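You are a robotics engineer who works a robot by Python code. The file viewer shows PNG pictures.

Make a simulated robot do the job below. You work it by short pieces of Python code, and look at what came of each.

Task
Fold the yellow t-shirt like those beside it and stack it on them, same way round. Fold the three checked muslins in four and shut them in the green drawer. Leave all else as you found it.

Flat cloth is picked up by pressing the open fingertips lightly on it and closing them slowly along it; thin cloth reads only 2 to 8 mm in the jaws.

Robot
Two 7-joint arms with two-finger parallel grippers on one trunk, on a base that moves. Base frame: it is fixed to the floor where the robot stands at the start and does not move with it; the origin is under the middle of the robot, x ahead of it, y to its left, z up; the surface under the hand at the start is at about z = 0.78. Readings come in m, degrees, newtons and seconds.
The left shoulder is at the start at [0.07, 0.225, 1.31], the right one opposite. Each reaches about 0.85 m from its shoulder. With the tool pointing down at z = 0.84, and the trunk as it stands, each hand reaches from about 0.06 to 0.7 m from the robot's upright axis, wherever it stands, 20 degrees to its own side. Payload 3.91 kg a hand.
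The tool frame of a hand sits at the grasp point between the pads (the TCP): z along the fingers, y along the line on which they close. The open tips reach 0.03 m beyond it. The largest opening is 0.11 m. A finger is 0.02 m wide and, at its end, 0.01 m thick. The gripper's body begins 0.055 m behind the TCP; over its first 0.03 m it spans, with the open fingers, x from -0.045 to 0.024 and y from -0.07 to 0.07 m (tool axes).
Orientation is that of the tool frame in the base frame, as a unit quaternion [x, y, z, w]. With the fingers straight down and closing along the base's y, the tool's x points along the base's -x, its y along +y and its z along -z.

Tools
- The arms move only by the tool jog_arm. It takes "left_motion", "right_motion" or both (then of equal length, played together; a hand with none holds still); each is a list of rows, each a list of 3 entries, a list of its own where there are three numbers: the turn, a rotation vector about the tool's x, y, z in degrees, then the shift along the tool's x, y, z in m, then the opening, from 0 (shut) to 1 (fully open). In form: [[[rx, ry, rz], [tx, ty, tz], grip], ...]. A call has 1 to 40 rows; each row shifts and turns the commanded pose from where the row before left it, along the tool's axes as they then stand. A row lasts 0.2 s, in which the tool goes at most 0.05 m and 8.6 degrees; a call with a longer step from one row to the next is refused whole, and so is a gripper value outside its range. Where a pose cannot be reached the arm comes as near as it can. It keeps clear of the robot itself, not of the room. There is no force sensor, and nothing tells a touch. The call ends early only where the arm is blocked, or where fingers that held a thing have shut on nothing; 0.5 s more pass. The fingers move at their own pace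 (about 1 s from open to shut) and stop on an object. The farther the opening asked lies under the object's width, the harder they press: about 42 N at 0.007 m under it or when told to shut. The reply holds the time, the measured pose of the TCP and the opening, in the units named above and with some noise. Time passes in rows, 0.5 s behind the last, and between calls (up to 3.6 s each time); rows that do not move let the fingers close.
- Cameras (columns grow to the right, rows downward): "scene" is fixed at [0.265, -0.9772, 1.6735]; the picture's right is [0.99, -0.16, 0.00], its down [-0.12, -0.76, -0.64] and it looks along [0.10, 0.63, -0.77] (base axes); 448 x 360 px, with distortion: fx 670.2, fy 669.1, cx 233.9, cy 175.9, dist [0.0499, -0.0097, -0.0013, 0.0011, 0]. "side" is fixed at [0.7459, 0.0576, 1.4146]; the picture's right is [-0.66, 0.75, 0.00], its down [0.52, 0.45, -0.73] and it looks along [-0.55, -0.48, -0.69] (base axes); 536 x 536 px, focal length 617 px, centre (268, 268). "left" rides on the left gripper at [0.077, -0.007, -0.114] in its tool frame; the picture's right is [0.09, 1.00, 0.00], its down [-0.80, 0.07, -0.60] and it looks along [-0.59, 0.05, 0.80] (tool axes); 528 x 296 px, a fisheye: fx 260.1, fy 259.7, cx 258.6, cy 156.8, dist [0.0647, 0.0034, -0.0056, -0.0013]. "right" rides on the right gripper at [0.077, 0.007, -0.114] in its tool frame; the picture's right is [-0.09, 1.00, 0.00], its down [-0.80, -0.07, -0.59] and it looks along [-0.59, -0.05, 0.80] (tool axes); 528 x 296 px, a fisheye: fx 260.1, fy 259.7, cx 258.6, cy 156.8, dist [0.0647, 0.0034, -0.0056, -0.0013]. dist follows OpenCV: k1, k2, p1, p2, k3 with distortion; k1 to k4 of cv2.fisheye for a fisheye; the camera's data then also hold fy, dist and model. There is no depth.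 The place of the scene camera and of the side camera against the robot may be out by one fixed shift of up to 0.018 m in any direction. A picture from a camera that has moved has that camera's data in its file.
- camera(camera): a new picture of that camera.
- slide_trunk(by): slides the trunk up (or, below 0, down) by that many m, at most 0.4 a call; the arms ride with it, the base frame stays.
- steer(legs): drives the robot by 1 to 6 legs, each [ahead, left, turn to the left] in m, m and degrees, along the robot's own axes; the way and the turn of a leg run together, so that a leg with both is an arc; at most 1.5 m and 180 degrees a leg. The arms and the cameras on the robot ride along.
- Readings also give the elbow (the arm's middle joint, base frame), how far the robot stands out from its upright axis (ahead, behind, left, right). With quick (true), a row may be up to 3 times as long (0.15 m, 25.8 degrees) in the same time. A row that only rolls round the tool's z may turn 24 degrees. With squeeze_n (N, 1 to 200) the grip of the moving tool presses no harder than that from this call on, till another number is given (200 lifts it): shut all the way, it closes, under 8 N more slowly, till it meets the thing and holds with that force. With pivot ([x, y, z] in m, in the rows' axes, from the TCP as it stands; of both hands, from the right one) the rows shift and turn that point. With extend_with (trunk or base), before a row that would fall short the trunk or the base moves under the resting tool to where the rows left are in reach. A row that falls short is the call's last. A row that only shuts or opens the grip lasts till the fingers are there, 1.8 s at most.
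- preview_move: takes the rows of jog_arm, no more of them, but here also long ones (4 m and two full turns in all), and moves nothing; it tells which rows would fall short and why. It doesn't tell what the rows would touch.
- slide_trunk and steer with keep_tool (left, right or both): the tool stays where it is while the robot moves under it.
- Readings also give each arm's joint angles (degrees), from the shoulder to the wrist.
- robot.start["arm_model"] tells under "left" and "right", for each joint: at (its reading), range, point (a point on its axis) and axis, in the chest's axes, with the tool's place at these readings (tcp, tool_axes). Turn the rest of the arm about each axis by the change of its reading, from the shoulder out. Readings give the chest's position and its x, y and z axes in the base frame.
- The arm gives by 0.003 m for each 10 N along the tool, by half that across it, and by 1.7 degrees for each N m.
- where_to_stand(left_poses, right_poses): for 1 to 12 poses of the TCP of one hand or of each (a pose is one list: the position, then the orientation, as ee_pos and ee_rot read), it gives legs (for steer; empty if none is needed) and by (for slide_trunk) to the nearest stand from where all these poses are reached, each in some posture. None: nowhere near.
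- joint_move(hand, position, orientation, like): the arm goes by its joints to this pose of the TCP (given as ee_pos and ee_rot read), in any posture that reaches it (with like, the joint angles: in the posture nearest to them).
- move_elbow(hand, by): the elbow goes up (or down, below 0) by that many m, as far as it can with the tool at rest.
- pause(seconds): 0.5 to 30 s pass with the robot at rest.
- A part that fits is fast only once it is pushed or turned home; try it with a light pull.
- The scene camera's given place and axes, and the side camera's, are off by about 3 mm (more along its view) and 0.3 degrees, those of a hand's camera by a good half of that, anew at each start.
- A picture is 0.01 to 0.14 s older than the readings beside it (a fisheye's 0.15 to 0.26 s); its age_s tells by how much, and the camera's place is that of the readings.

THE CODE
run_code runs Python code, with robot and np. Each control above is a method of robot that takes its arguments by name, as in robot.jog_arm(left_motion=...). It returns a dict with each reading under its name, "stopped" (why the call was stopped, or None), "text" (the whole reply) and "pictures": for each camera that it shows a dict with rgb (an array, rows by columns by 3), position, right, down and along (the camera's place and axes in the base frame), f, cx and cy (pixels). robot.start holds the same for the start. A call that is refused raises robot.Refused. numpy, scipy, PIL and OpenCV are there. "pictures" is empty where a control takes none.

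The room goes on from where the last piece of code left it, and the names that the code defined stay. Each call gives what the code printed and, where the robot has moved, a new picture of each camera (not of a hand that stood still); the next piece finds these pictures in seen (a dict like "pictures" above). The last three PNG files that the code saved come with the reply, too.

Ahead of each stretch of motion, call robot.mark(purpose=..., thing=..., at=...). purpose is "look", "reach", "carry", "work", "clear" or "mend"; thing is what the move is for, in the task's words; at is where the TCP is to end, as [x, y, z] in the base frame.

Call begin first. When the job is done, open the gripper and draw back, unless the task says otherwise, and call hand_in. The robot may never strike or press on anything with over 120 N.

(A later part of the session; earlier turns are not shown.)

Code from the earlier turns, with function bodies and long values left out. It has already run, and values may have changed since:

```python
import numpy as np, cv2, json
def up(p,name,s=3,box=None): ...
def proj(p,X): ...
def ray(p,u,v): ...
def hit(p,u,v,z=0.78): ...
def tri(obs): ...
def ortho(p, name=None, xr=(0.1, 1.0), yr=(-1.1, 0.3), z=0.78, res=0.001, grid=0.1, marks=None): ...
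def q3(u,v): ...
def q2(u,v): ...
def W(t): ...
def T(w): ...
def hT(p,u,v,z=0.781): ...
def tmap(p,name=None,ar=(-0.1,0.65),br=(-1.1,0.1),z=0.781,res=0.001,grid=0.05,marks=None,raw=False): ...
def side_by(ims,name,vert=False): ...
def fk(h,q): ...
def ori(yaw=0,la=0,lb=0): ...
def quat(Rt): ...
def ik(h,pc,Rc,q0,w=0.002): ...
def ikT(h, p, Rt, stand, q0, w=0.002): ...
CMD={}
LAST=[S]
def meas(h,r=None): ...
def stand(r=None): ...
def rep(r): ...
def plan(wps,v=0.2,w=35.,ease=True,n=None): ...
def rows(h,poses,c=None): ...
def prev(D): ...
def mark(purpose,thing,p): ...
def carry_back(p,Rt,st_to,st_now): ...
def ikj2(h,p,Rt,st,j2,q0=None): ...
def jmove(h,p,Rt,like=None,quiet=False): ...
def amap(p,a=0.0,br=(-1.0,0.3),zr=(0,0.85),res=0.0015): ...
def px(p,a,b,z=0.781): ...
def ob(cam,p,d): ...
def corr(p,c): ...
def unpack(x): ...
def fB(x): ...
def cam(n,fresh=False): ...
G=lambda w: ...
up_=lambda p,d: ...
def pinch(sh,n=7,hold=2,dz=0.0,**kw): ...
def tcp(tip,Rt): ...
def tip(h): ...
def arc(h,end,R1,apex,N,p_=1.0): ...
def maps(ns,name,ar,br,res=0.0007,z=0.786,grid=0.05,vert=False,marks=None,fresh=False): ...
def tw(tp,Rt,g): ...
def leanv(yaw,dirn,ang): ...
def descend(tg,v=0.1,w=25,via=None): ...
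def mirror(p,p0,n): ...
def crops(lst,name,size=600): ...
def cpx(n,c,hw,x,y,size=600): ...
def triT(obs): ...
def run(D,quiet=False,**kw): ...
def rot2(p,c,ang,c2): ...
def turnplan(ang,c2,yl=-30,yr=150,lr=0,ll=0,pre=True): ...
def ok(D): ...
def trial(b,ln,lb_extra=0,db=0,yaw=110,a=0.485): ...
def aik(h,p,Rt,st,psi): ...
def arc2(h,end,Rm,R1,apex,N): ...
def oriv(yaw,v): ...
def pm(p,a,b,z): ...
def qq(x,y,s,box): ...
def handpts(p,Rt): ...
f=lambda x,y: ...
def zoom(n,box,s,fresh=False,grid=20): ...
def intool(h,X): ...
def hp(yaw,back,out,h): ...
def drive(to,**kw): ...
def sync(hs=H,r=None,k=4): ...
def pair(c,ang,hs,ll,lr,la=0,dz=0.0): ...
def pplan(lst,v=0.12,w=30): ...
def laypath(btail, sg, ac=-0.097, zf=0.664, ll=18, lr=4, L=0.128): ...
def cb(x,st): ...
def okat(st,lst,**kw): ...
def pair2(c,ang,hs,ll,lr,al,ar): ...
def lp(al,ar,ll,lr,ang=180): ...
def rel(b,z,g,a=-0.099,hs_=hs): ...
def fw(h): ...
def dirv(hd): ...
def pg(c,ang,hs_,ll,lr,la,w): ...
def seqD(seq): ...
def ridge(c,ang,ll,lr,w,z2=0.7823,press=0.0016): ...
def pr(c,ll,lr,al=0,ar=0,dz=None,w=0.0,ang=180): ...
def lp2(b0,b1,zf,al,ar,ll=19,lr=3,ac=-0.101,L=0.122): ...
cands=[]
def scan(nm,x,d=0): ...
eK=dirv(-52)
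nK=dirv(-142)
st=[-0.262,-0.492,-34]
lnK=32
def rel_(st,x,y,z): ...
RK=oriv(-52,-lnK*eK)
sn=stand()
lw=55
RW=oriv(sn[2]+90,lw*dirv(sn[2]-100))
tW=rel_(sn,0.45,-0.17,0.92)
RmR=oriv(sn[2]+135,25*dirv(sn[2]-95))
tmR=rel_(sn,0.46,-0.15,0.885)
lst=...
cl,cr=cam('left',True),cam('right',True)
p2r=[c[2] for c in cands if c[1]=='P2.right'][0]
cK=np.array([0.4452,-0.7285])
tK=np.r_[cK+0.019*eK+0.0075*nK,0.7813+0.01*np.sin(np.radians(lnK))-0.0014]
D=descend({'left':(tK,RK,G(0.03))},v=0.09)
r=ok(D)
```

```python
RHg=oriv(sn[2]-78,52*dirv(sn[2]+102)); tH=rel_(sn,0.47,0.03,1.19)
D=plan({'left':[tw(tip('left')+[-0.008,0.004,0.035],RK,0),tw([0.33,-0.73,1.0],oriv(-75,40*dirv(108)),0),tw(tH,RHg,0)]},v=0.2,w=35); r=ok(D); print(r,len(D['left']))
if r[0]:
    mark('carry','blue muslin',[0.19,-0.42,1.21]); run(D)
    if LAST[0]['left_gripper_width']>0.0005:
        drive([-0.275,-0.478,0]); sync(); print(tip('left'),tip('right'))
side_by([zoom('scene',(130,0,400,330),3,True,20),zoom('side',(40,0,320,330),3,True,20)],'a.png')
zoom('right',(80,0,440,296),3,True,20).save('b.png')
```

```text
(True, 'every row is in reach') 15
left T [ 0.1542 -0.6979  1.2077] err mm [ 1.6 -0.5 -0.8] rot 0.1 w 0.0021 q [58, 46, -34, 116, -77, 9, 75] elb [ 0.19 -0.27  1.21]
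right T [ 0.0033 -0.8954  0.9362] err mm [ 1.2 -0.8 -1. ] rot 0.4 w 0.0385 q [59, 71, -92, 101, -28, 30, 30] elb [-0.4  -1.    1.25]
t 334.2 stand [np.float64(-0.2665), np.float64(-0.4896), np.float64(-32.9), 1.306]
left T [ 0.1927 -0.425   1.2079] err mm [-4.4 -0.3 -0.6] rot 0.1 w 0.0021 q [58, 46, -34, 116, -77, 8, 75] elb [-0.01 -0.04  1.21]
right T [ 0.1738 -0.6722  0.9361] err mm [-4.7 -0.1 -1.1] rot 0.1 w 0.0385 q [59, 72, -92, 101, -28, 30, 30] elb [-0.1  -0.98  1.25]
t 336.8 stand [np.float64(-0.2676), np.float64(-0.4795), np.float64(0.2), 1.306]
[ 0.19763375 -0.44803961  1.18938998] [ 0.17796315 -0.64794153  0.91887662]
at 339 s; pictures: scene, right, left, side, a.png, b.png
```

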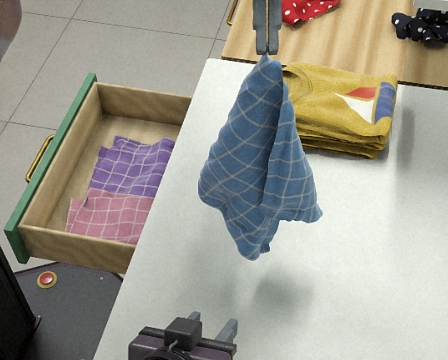

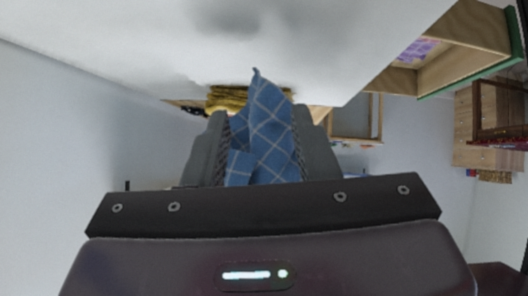

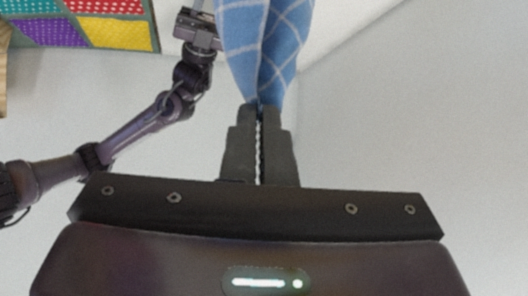

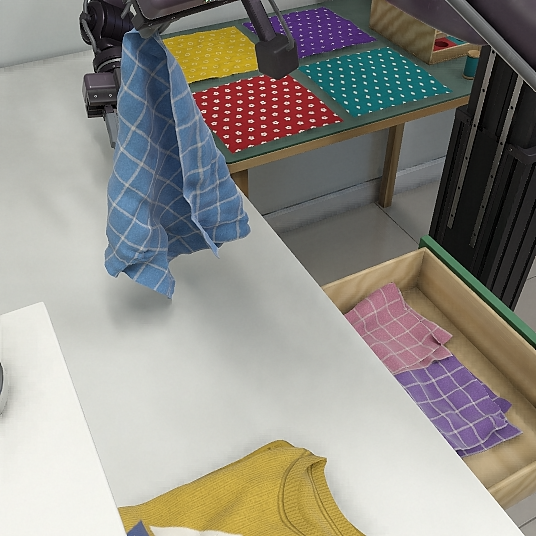

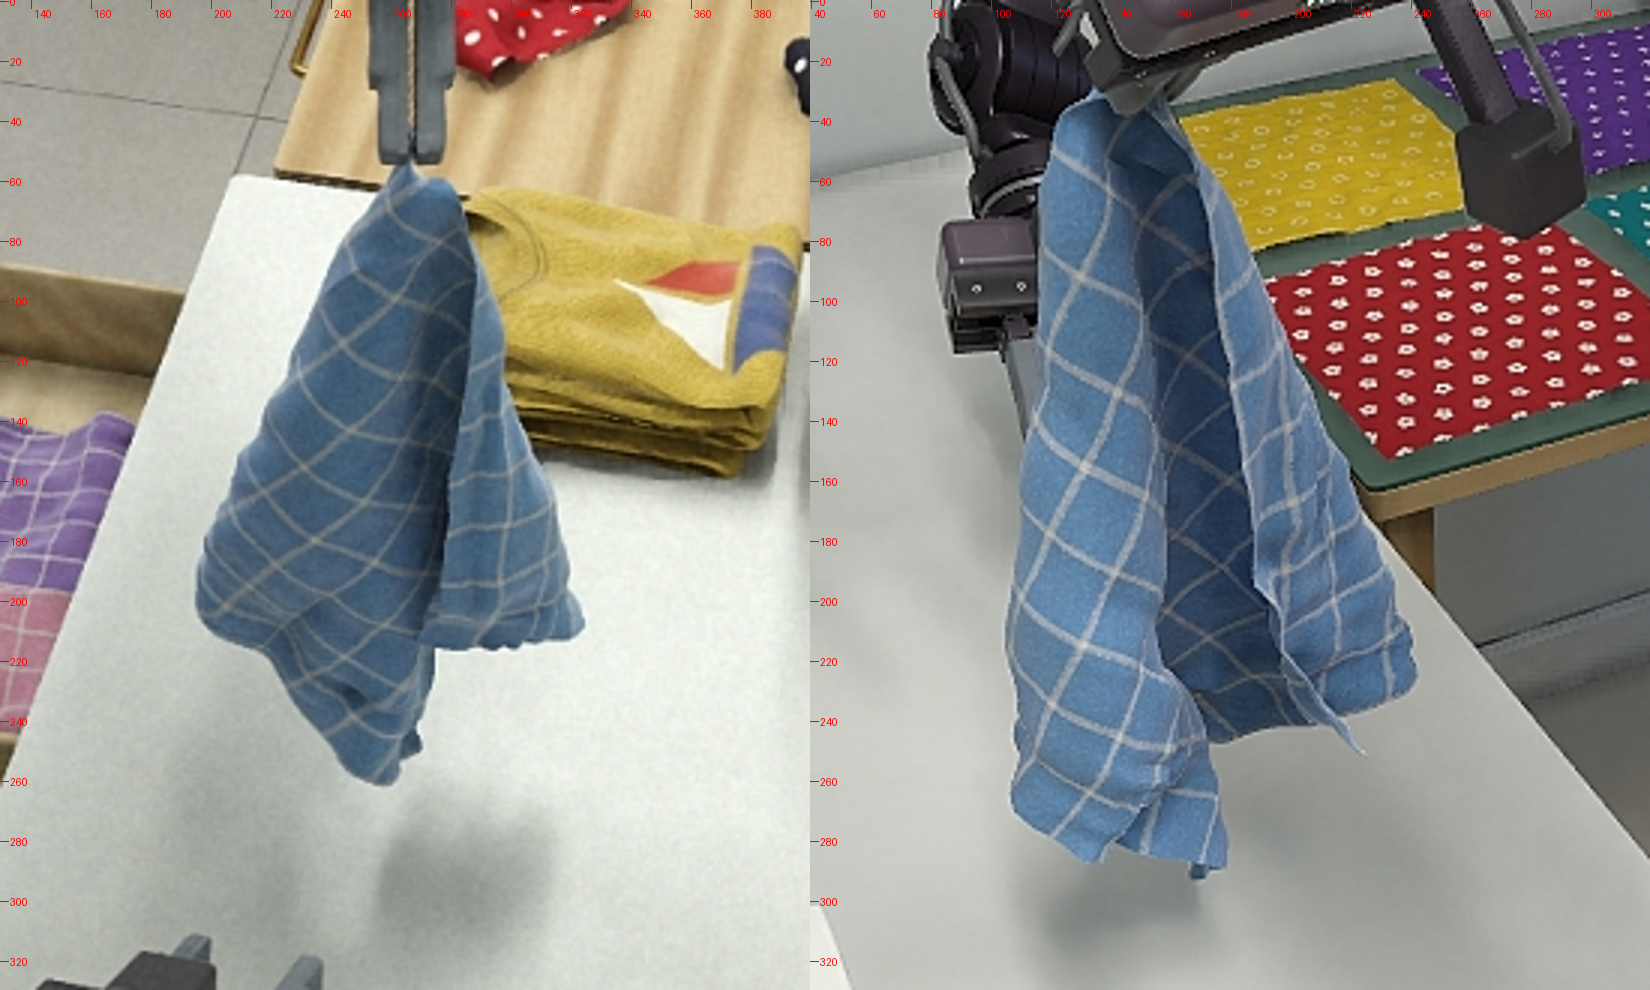

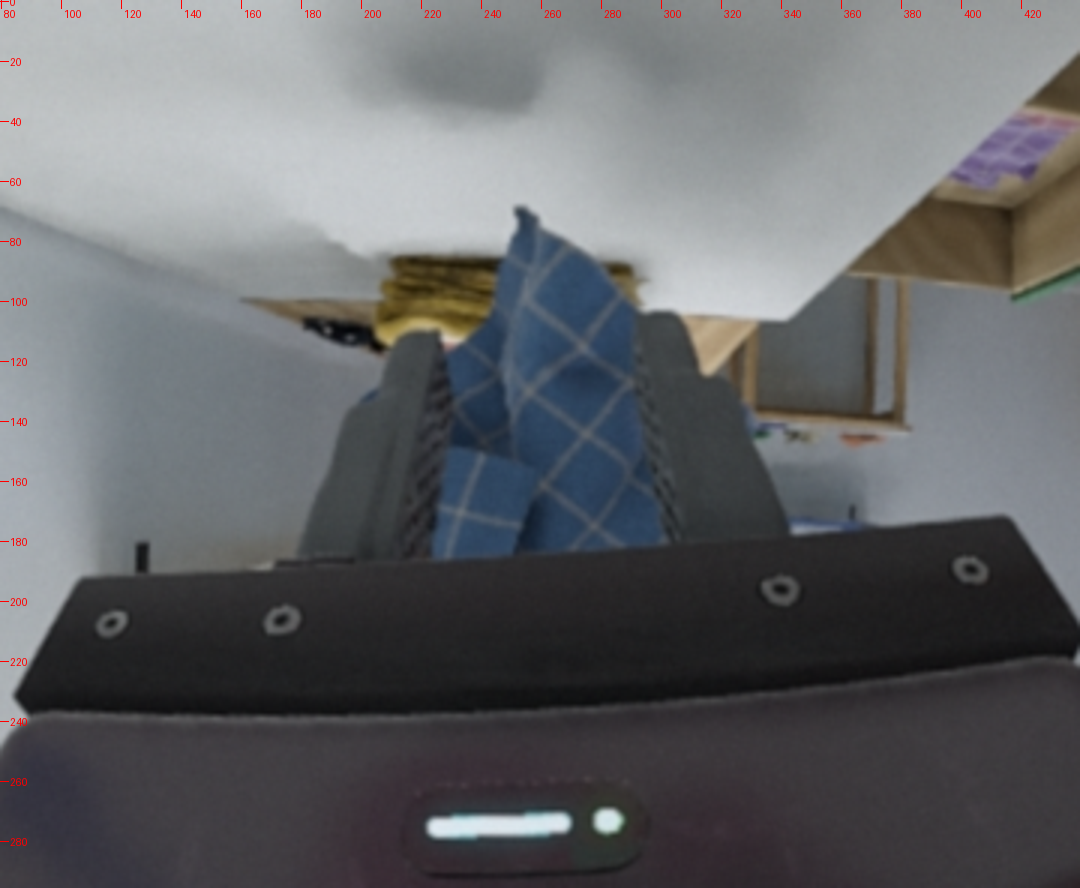

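```python
cs,cd,cl,cr=[cam(n,True) for n in('scene','side','left','right')]
side_by([zoom(cs,(240,150,335,235),8,False,10),zoom(cr,(205,110,305,195),8,False,10)],'a.png')
side_by([zoom(cd,(90,190,260,305),6,False,10),zoom(cl,(190,0,340,115),5,False,10)],'b.png')
```

```text
at 341 s; pictures: a.png, b.png
```

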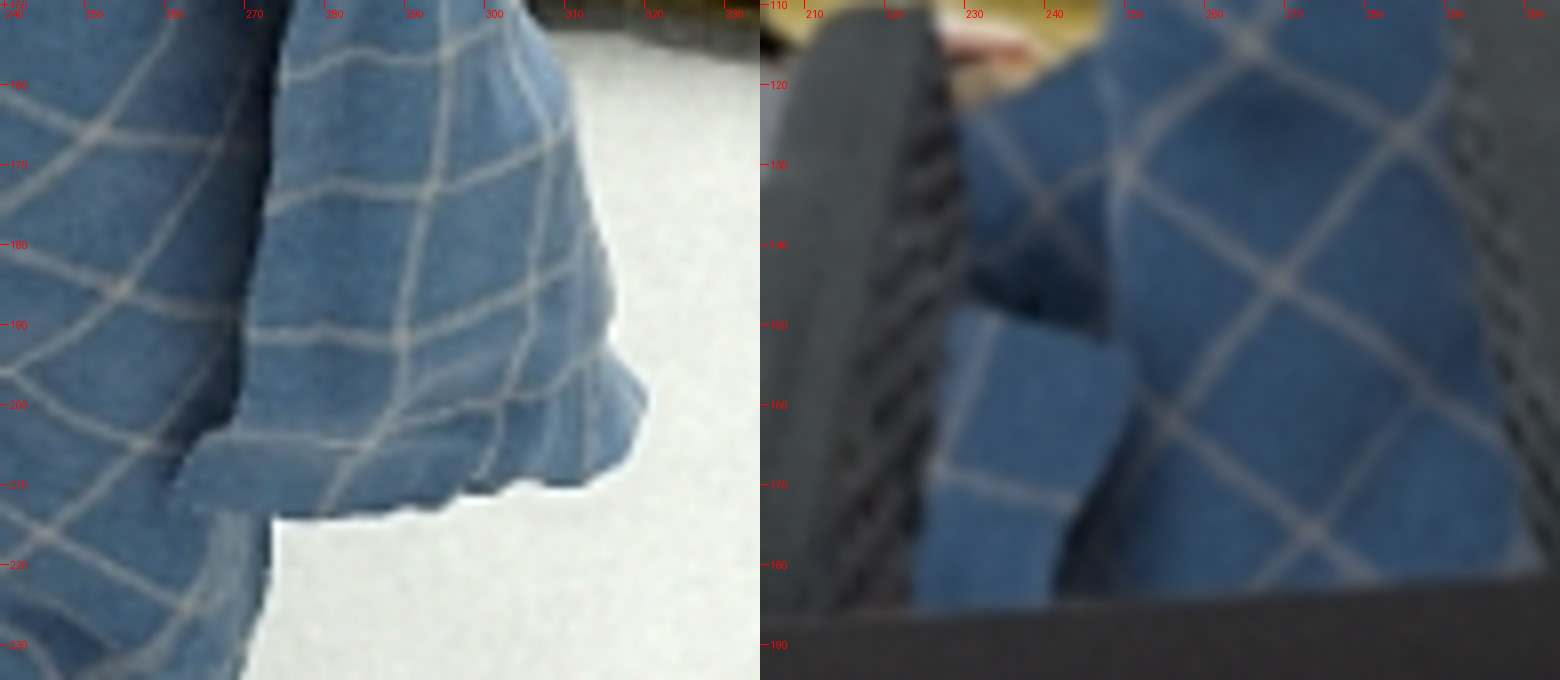

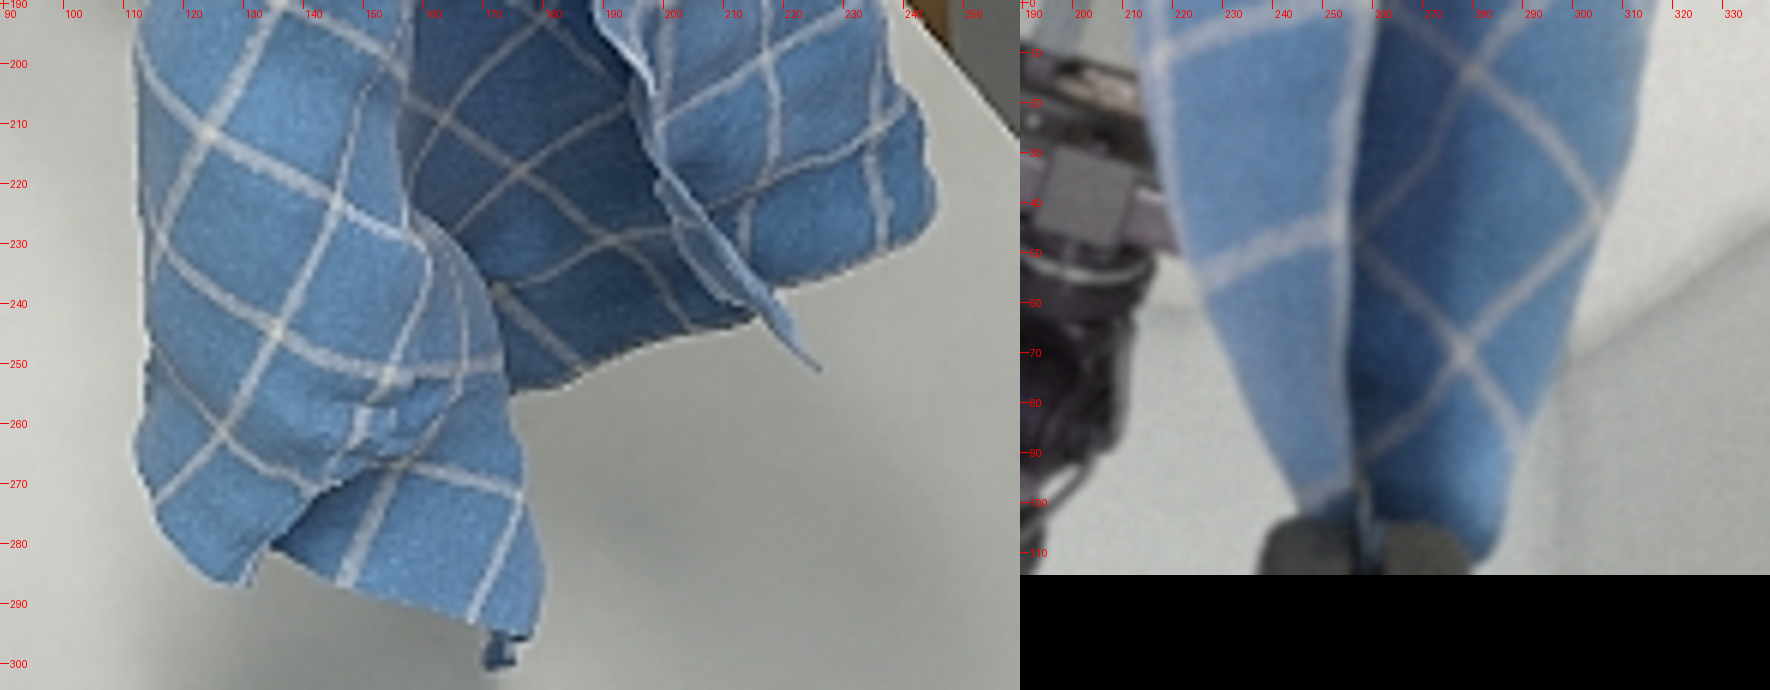

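```python
for nm,s_,r_ in(('corner',(260,213.5),(251.5,153.5)),('edge1',(269,203.5),(244.5,172.5)),('bot1',(279.5,213),(233.5,148.5)),('x11',(286,205.5),(227.5,168)),('body1',(257,205),(255.5,162)),('body2',(245,216),(269.5,145)),('body3',(231,196),(273.5,176)),('body4',(262,225),(250,131))):
    print(nm,triT([(cs,*s_),(cr,*r_)]))
print('e1 corner ray',hT(cd,226,251,0.92),hT(cd,226,251,0.94))
ims=[]
for k in range(3):
    ims.append(zoom('right',(205,110,305,195),5,True,10))
side_by(ims,'a.png')
```

```text
corner (array([ 0.203 , -0.4877,  0.9409]), array([0.0009, 0.0009]))
edge1 (array([ 0.2125, -0.4862,  0.9654]), array([0.0012, 0.0012]))
bot1 (array([ 0.2287, -0.4777,  0.9362]), array([0.001, 0.001]))
x11 (array([ 0.2355, -0.482 ,  0.9619]), array([0.0006, 0.0006]))
body1 (array([ 0.1977, -0.4822,  0.9515]), array([0.001, 0.001]))
body2 (array([ 0.1815, -0.4871,  0.9285]), array([0.0004, 0.0004]))
body3 (array([ 0.1678, -0.4883,  0.9681]), array([0.0062, 0.0062]))
body4 (array([ 0.2067, -0.4861,  0.9126]), array([0.0014, 0.0014]))
e1 corner ray [ 0.1488 -0.4124  0.92  ] [ 0.1573 -0.3915  0.94  ]
at 341 s; pictures: a.png
```

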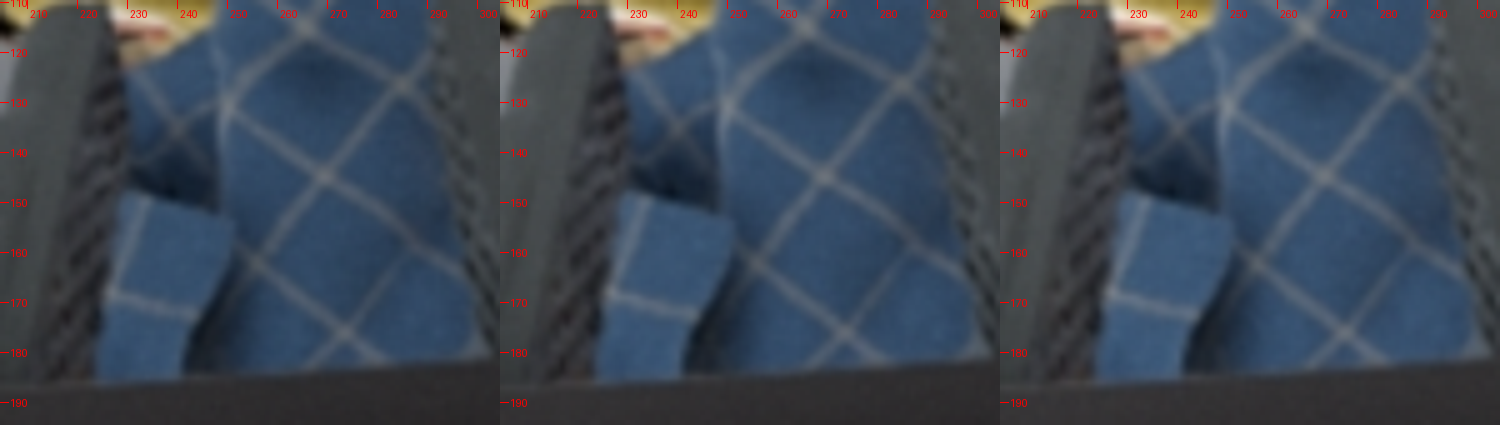

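```python
Cb=np.array([0.2045,-0.4877,0.941]); hdg=40; th=76
uu=np.r_[dirv(hdg),0]; nn=np.r_[dirv(hdg+90),0]
RG=oriv(hdg,th*dirv(hdg+180)); wG=0.034
def tipG(u,n=0.004,dz=0.012): return Cb+u*uu+(n-wG/2)*nn+[0,0,dz]
tpre=tipG(-0.022)+[0,0,0.002]
D=plan({'right':[tw([0.165,-0.575,0.945],oriv(58,68*dirv(236)),G(0.036)),tw(tpre,RG,G(wG))]},v=0.12,w=35); r=ok(D); print(r,len(D['right']))
D2={'right':D['right']+[tw(tipG(0.0),RG,G(wG)),tw(tipG(0.02),RG,G(wG))]}; print(ok(D2))
if r[0]:
    mark('reach','blue muslin',tcp(tipG(0.02),RG)); run(D)
    side_by([zoom('scene',(190,150,335,280),6,True,10),zoom('right',(190,20,330,150),6,True,10)],'a.png')
```

```text
(True, 'every row is in reach') 9
(True, 'every row is in reach')
left T [ 0.1926 -0.4245  1.2079] err mm [-0.1  0.5  0. ] rot 0.0 w 0.0021 q [58, 46, -35, 116, -77, 8, 75] elb [-0.01 -0.04  1.21]
right T [ 0.175  -0.5316  0.9627] err mm [ 1.3 -1.1  0.4] rot 0.2 w 0.0356 q [33, 57, -91, 116, 31, -12, 44] elb [-0.1  -0.94  1.16]
t 344.2 stand [np.float64(-0.2676), np.float64(-0.4795), np.float64(0.2), 1.3059]
at 344 s; pictures: scene, right, side, a.png
```

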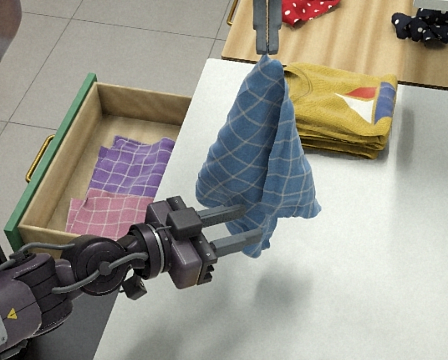

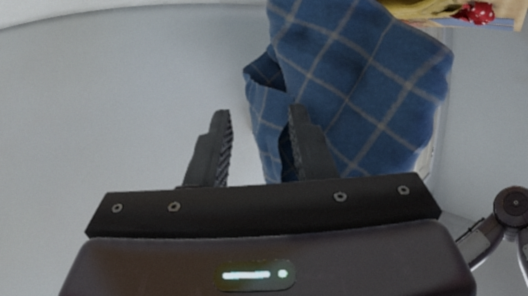

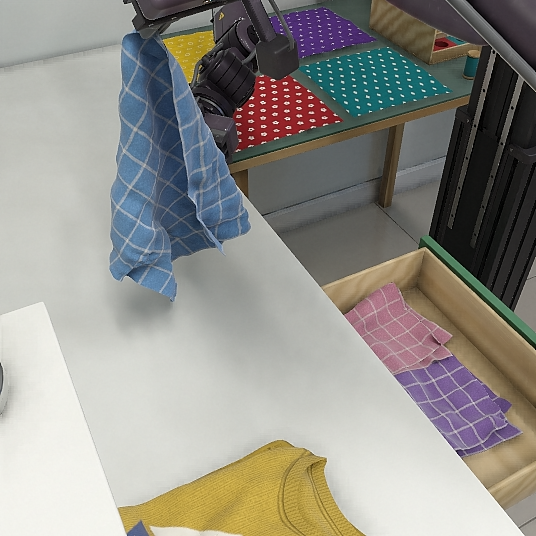

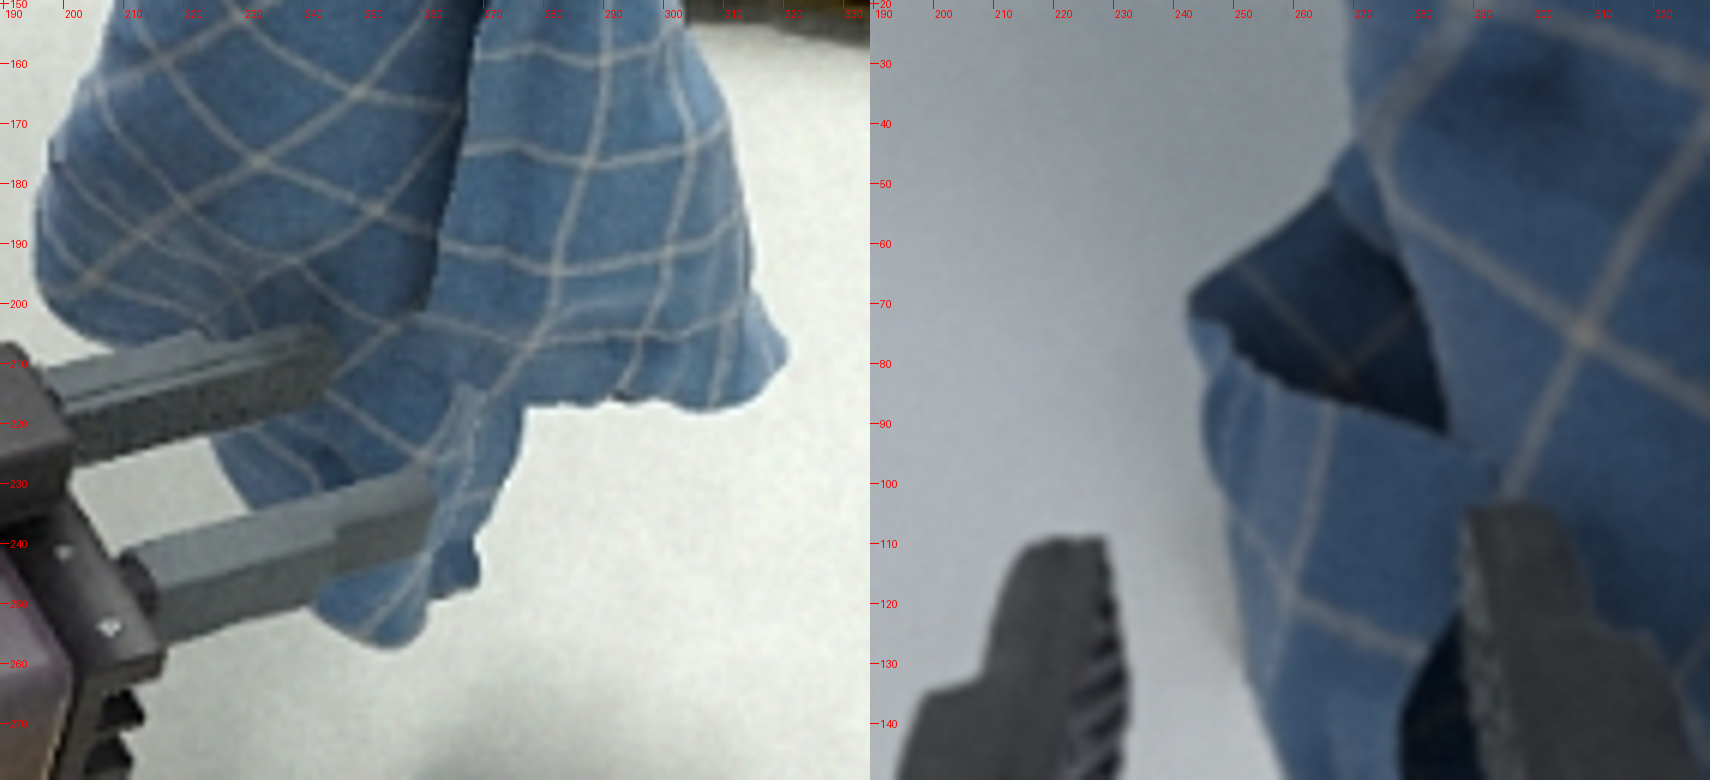

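```python
def avg(n,k=4):
    ps=[cam(n,True) for _ in range(k)]; p=dict(ps[-1]); p['rgb']=np.mean([np.asarray(x['rgb'],float) for x in ps],0); return p
def enh(p,lo,hi,g=1.0):
    q=dict(p); q['rgb']=(np.clip((np.asarray(p['rgb'],float)-lo)/(hi-lo),0,1)**g*255).astype(np.uint8); return q
cs,cr=avg('scene'),avg('right')
side_by([zoom(enh(cs,20,150),(230,160,300,230),11,False,10),zoom(enh(cr,5,110),(235,70,335,185),7,False,10)],'a.png')
```

```text
at 344 s; pictures: a.png
```

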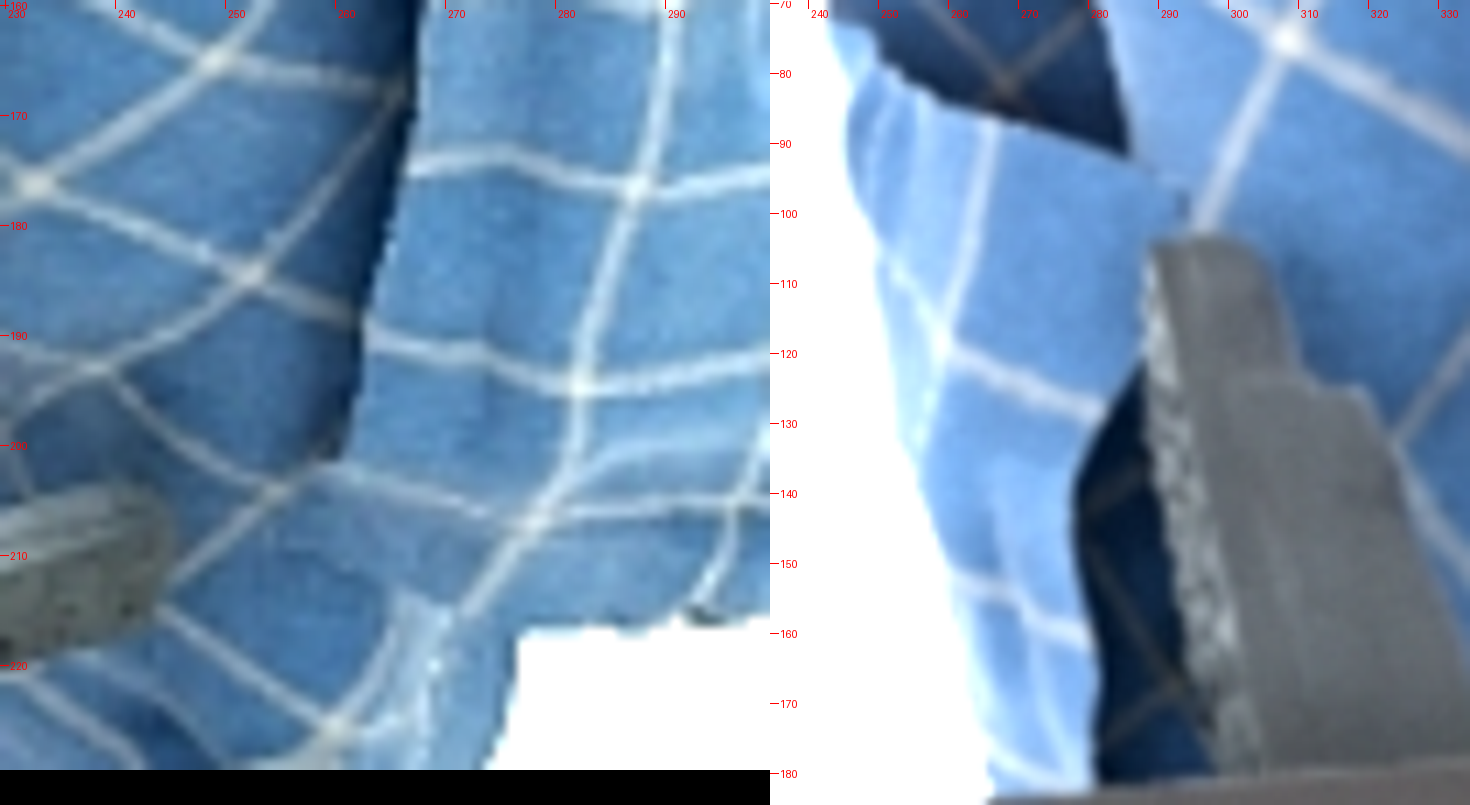

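```python
tp=meas('right'); tp=tp[0]+0.03*tp[1][:,2]; print('tip',tp.round(4))
for nm,s_,r_ in(('corner',(253.5,208),(293.5,96.5)),('edge1',(258.5,201.8),(282,128.5)),('edge2',(262.3,190.3),(280,160.5)),('bot1',(271.5,215.5),(266,86.5)),('x11',(278,207),(259.5,119.5)),('x12',(282.3,194.7),(260,151.5)),('body',(243,214),(308.5,75.5)),('body',(238.5,193),(323,133)),('bodyin',(266,168),(292,168))):
    X,res=triT([(cs,*s_),(cr,*r_)]); d=X-tp; print(nm,X,res.max().round(4),'u,n,z',round(d@uu,4),round(d@nn,4),round(d[2],4))
```

```text
tip [ 0.1973 -0.5129  0.9554]
corner [ 0.1928 -0.4833  0.9438] 0.0012 u,n,z 0.0156 0.0255 -0.0116
edge1 [ 0.2003 -0.4888  0.9668] 0.0011 u,n,z 0.0178 0.0165 0.0114
edge2 [ 0.2046 -0.4889  0.9931] 0.0009 u,n,z 0.021 0.0136 0.0377
bot1 [ 0.2184 -0.486   0.9377] 0.0009 u,n,z 0.0335 0.007 -0.0177
x11 [ 0.2265 -0.4889  0.9636] 0.0004 u,n,z 0.0378 -0.0004 0.0082
x12 [ 0.2306 -0.4886  0.9917] 0.0001 u,n,z 0.0411 -0.0028 0.0363
body [ 0.1781 -0.4846  0.9285] 0.0005 u,n,z 0.0035 0.034 -0.0269
body [ 0.1708 -0.4795  0.9668] 0.0009 u,n,z 0.0012 0.0426 0.0114
bodyin [ 0.2078 -0.4681  1.0102] 0.005 u,n,z 0.0369 0.0275 0.0548
at 344 s; pictures: none, as the robot has not moved
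```

```python
tc=tip('right').copy(); off=tp-tc; print(off)
def tg_(u,n,z): return tp+u*uu+n*nn+[0,0,z]-off
seq=[tw(tg_(*x),RG,G(0.04)) for x in((0.002,0.004,0.007),(0.009,0.007,0.012),(0.019,0.007,0.012),(0.029,0.0065,0.011),(0.036,0.005,0.007),(0.038,0.003,0.001),(0.038,0.002,-0.002))]
D={'right':seq}; r=ok(D); print(r)
if r[0]:
    run(D)
    cs,cr=avg('scene',2),avg('right',2)
    side_by([zoom(enh(cs,20,170),(210,160,320,250),8,False,10),zoom(enh(cr,5,130),(205,60,335,185),6,False,10)],'a.png')
```

```text
[ 0.00125089 -0.00106384  0.00040428]
(True, 'every row is in reach')
left T [ 0.1926 -0.4243  1.2079] err mm [-0.   0.6  0. ] rot 0.0 w 0.0021 q [58, 46, -35, 116, -77, 8, 75] elb [-0.01 -0.04  1.21]
right T [ 0.2021 -0.5051  0.9601] err mm [ 0.5 -0.5 -0.2] rot 0.2 w 0.0405 q [35, 51, -89, 112, 28, -14, 46] elb [-0.08 -0.92  1.14]
t 346.2 stand [np.float64(-0.2676), np.float64(-0.4795), np.float64(0.2), 1.3059]
at 347 s; pictures: scene, right, side, a.png
```

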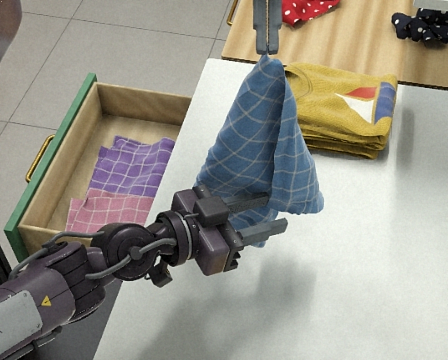

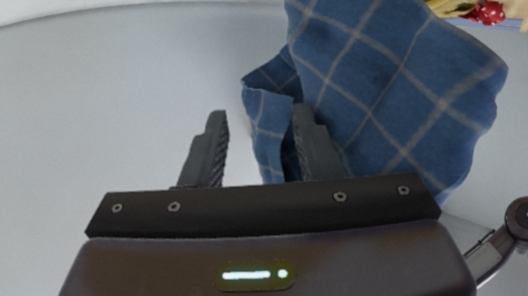

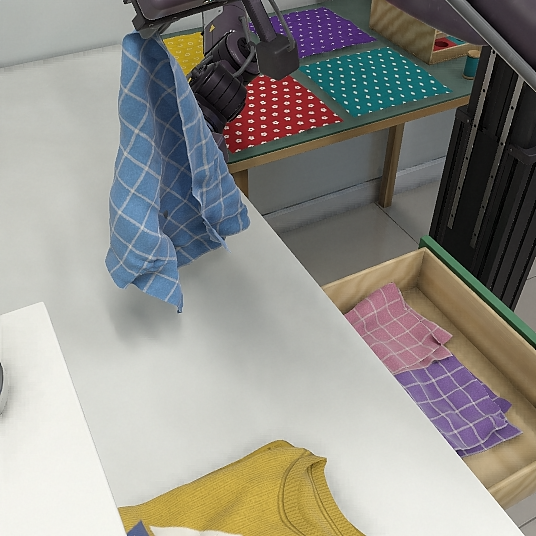

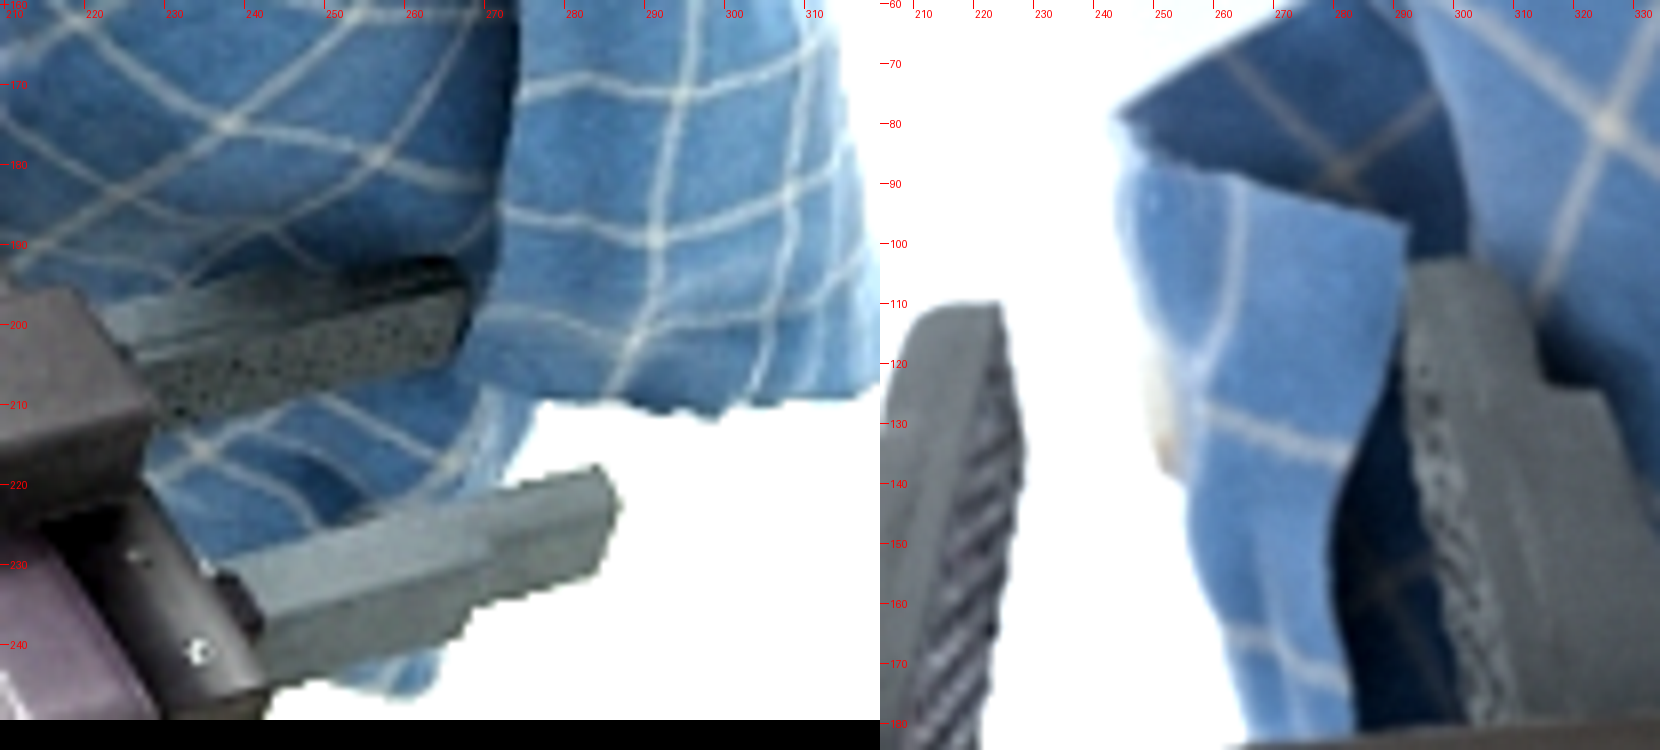

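```python
cs,cr=avg('scene',2),avg('right',2)
side_by([zoom(enh(cs,20,170),(240,175,310,225),11,False,10),zoom(enh(cr,5,130),(235,70,335,160),7,False,10)],'a.png')
tp=meas('right'); tp=tp[0]+0.03*tp[1][:,2]; print('tip',tp.round(4))
for nm,s_,r_ in(('corner',(266,206),(292,97)),('edge1',(269,198.3),(281.5,135)),('edge2',(271.8,185.7),(283,174)),('bot1',(285.5,209),(263.5,89)),('x11',(289.5,201.5),(257.5,128))):
    X,res=triT([(cs,*s_),(cr,*r_)]); d=X-tp; print(nm,X,res.max().round(4),'u,n,z',round(d@uu,4),round(d@nn,4),round(d[2],4))
```

```text
tip [ 0.2243 -0.4863  0.9528]
corner [ 0.2078 -0.4717  0.9387] 0.0005 u,n,z -0.0033 0.0218 -0.0141
edge1 [ 0.2126 -0.4771  0.9631] 0.0012 u,n,z -0.003 0.0146 0.0103
edge2 [ 0.2148 -0.4768  0.9914] 0.0003 u,n,z -0.0012 0.0134 0.0386
bot1 [ 0.2355 -0.47    0.9359] 0.0015 u,n,z 0.0191 0.0053 -0.0169
x11 [ 0.24   -0.4759  0.9631] 0.0004 u,n,z 0.0187 -0.0021 0.0103
at 348 s; pictures: a.png
```

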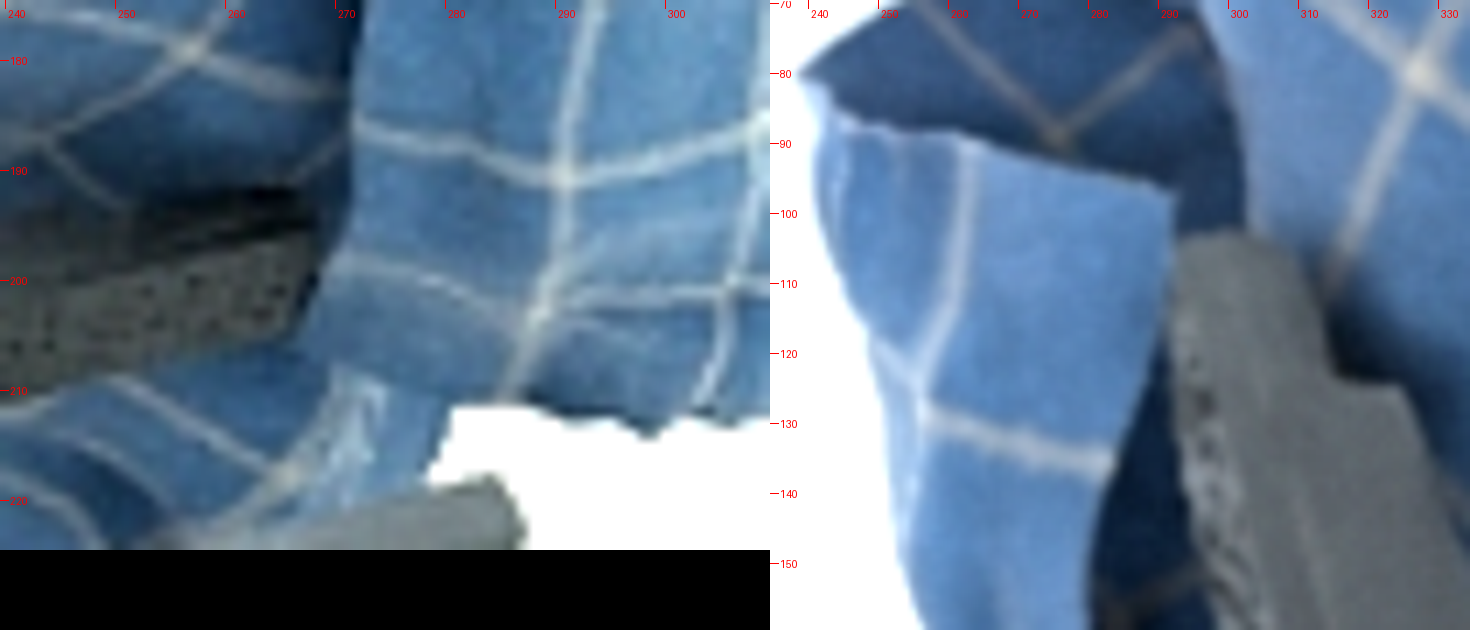

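```python
tc=tip('right').copy()
seq=[tw(tc+u*uu+n*nn+[0,0,z],RG,G(0.04)) for u,n,z in((0.004,0.001,0.002),(0.013,0.001,0.002),(0.021,-0.001,0.0),(0.024,-0.003,-0.002))]
run({'right':seq})
cs,cr=avg('scene',2),avg('right',2)
side_by([zoom(enh(cs,20,170),(240,170,320,235),10,False,10),zoom(enh(cr,5,130),(215,60,335,170),6,False,10)],'a.png')
```

```text
left T [ 0.1926 -0.4241  1.2079] err mm [-0.   0.9  0. ] rot 0.0 w 0.0021 q [58, 46, -34, 116, -77, 8, 75] elb [-0.01 -0.04  1.21]
right T [ 0.2218 -0.4925  0.958 ] err mm [-0.  -1.  -0.3] rot 0.2 w 0.0405 q [36, 47, -87, 108, 26, -14, 47] elb [-0.07 -0.91  1.13]
t 349.2 stand [np.float64(-0.2676), np.float64(-0.4795), np.float64(0.2), 1.3059]
at 350 s; pictures: scene, right, side, a.png
```

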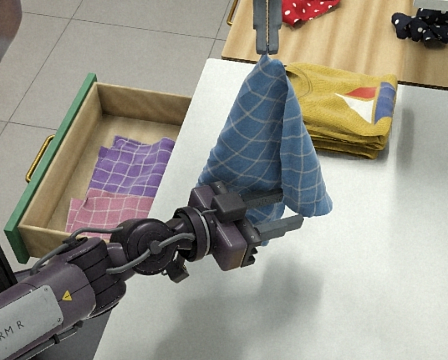

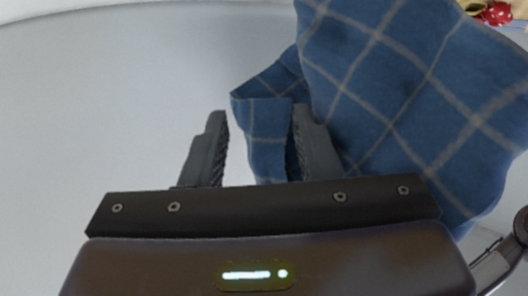

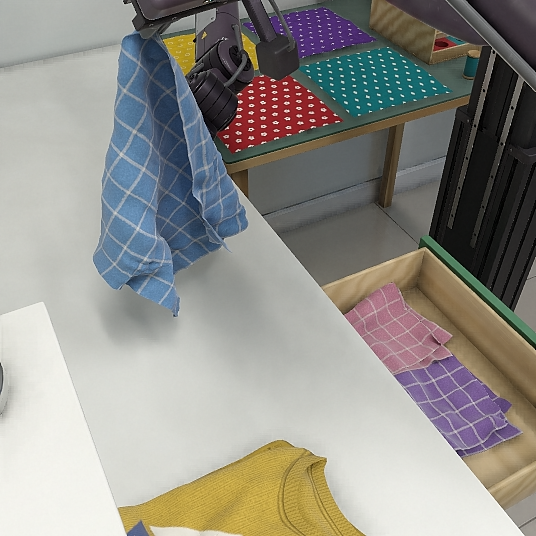

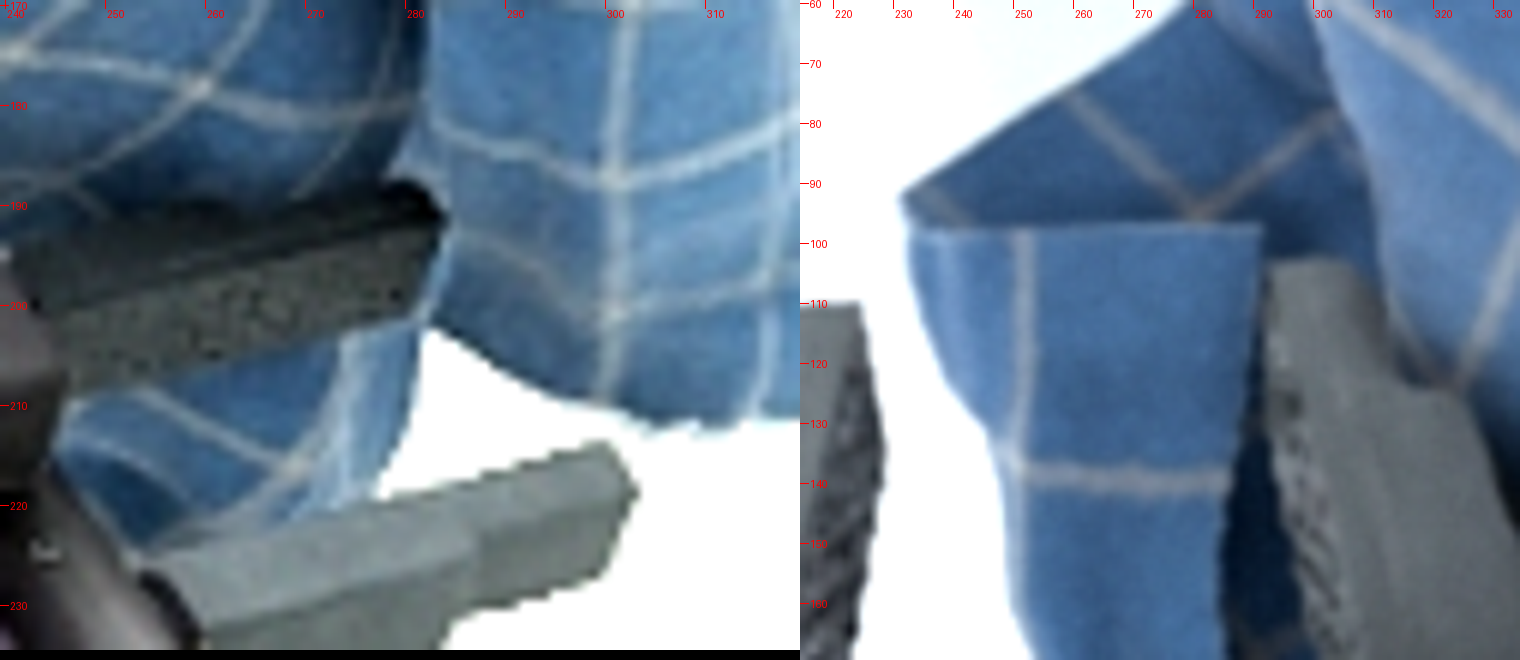

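```python
cs,cr=avg('scene',2),avg('right',2)
side_by([zoom(enh(cs,20,170),(240,160,340,225),9,False,10),zoom(enh(cr,5,130),(215,60,335,185),5,False,10)],'a.png')
tp=meas('right'); tp=tp[0]+0.03*tp[1][:,2]; print('tip',tp.round(4))
for nm,s_,r_ in(('corner',(282,202),(291,97)),('edge1',(284.5,193),(286,140)),('edge2',(282.5,182),(284,178)),('bot1',(299.5,210),(252,98)),('x11',(300.3,200.7),(251,138)),('x12',(301,187.5),(256,172))):
    X,res=triT([(cs,*s_),(cr,*r_)]); d=X-tp; print(nm,X,res.max().round(4),'u,n,z',round(d@uu,4),round(d@nn,4),round(d[2],4))
for sg in(1,-1):
    p_,R_=meas('right')
    for x in(-0.01,0.01):
        P=p_+R_@[x,sg*0.02,0.03]; print(sg,x,proj(cs,W(P)).round(1),proj(cr,W(P)).round(1))
```

```text
tip [ 0.2441 -0.4737  0.9507]
corner [ 0.2283 -0.4586  0.9366] 0.0008 u,n,z -0.0024 0.0217 -0.0141
edge1 [ 0.2308 -0.4631  0.9638] 0.0002 u,n,z -0.0033 0.0166 0.0131
edge2 [ 0.2284 -0.4671  0.9897] 0.0016 u,n,z -0.0078 0.0151 0.039
bot1 [ 0.2546 -0.4686  0.9378] 0.0011 u,n,z 0.0113 -0.0029 -0.0129
x11 [ 0.2543 -0.4731  0.9648] 0.0008 u,n,z 0.0082 -0.0061 0.0141
x12 [ 0.2533 -0.472   0.9911] 0.0011 u,n,z 0.0082 -0.0047 0.0404
1 -0.01 [286.8 191.4] [290.4 132.2]
1 0.01 [283.  201.4] [289.7 104.8]
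-1 -0.01 [302.1 212.1] [230.4 136.6]
-1 0.01 [297.9 222. ] [225.8 109.7]
at 350 s; pictures: a.png
```

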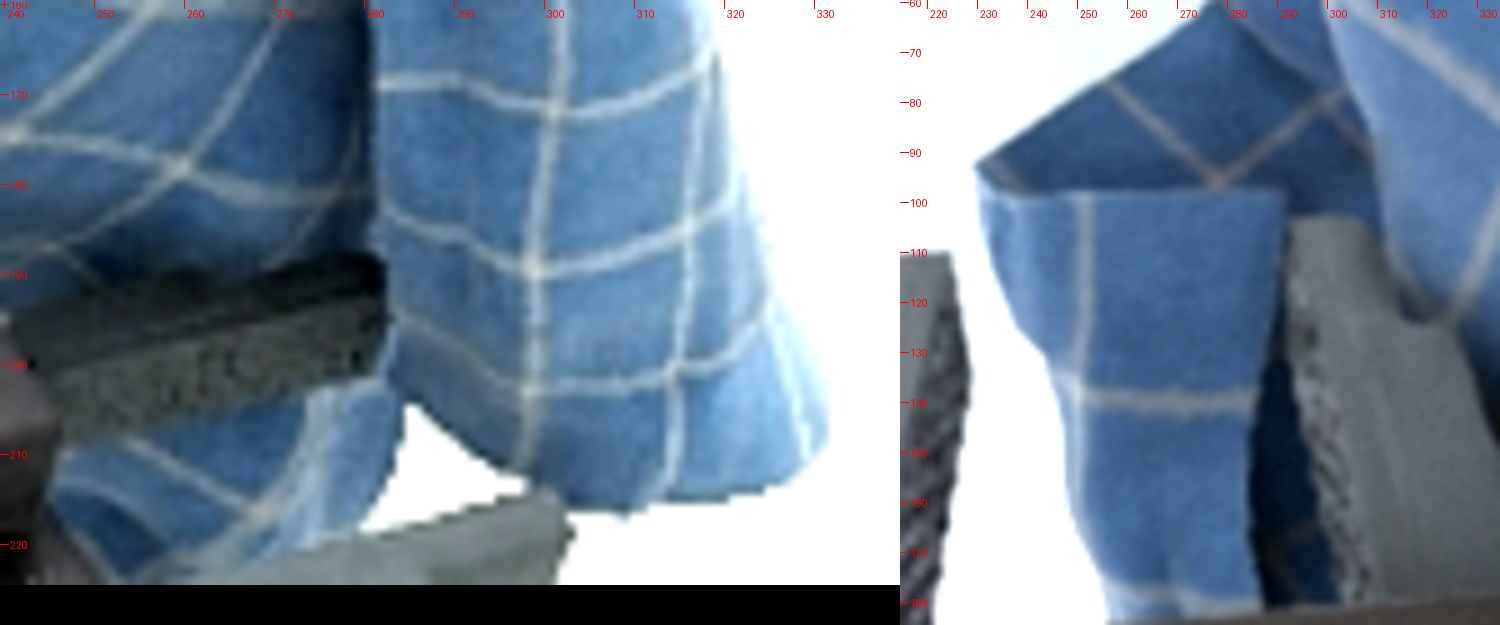

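```python
tc=tip('right').copy()
seq=[tw(tc+u*uu+n*nn+[0,0,z],RG,G(w)) for u,n,z,w in((0.0,0.002,0.003,0.05),(0.0,0.003,0.008,0.052))]
mark('mend','blue muslin',seq[-1][0]); run({'right':seq})
cs,cr=avg('scene',2),avg('right',2)
side_by([zoom(enh(cs,20,170),(240,160,340,230),9,False,10),zoom(enh(cr,5,130),(205,60,345,185),5,False,10)],'a.png')
```

```text
left T [ 0.1927 -0.4242  1.2079] err mm [0.  0.8 0. ] rot 0.0 w 0.0021 q [58, 46, -34, 116, -77, 9, 75] elb [-0.01 -0.04  1.21]
right T [ 0.2203 -0.49    0.9661] err mm [ 0.4 -0.9 -0.2] rot 0.3 w 0.0525 q [38, 48, -88, 109, 26, -16, 48] elb [-0.07 -0.91  1.13]
t 350.9 stand [np.float64(-0.2676), np.float64(-0.4795), np.float64(0.2), 1.3055]
at 352 s; pictures: scene, right, side, a.png
```

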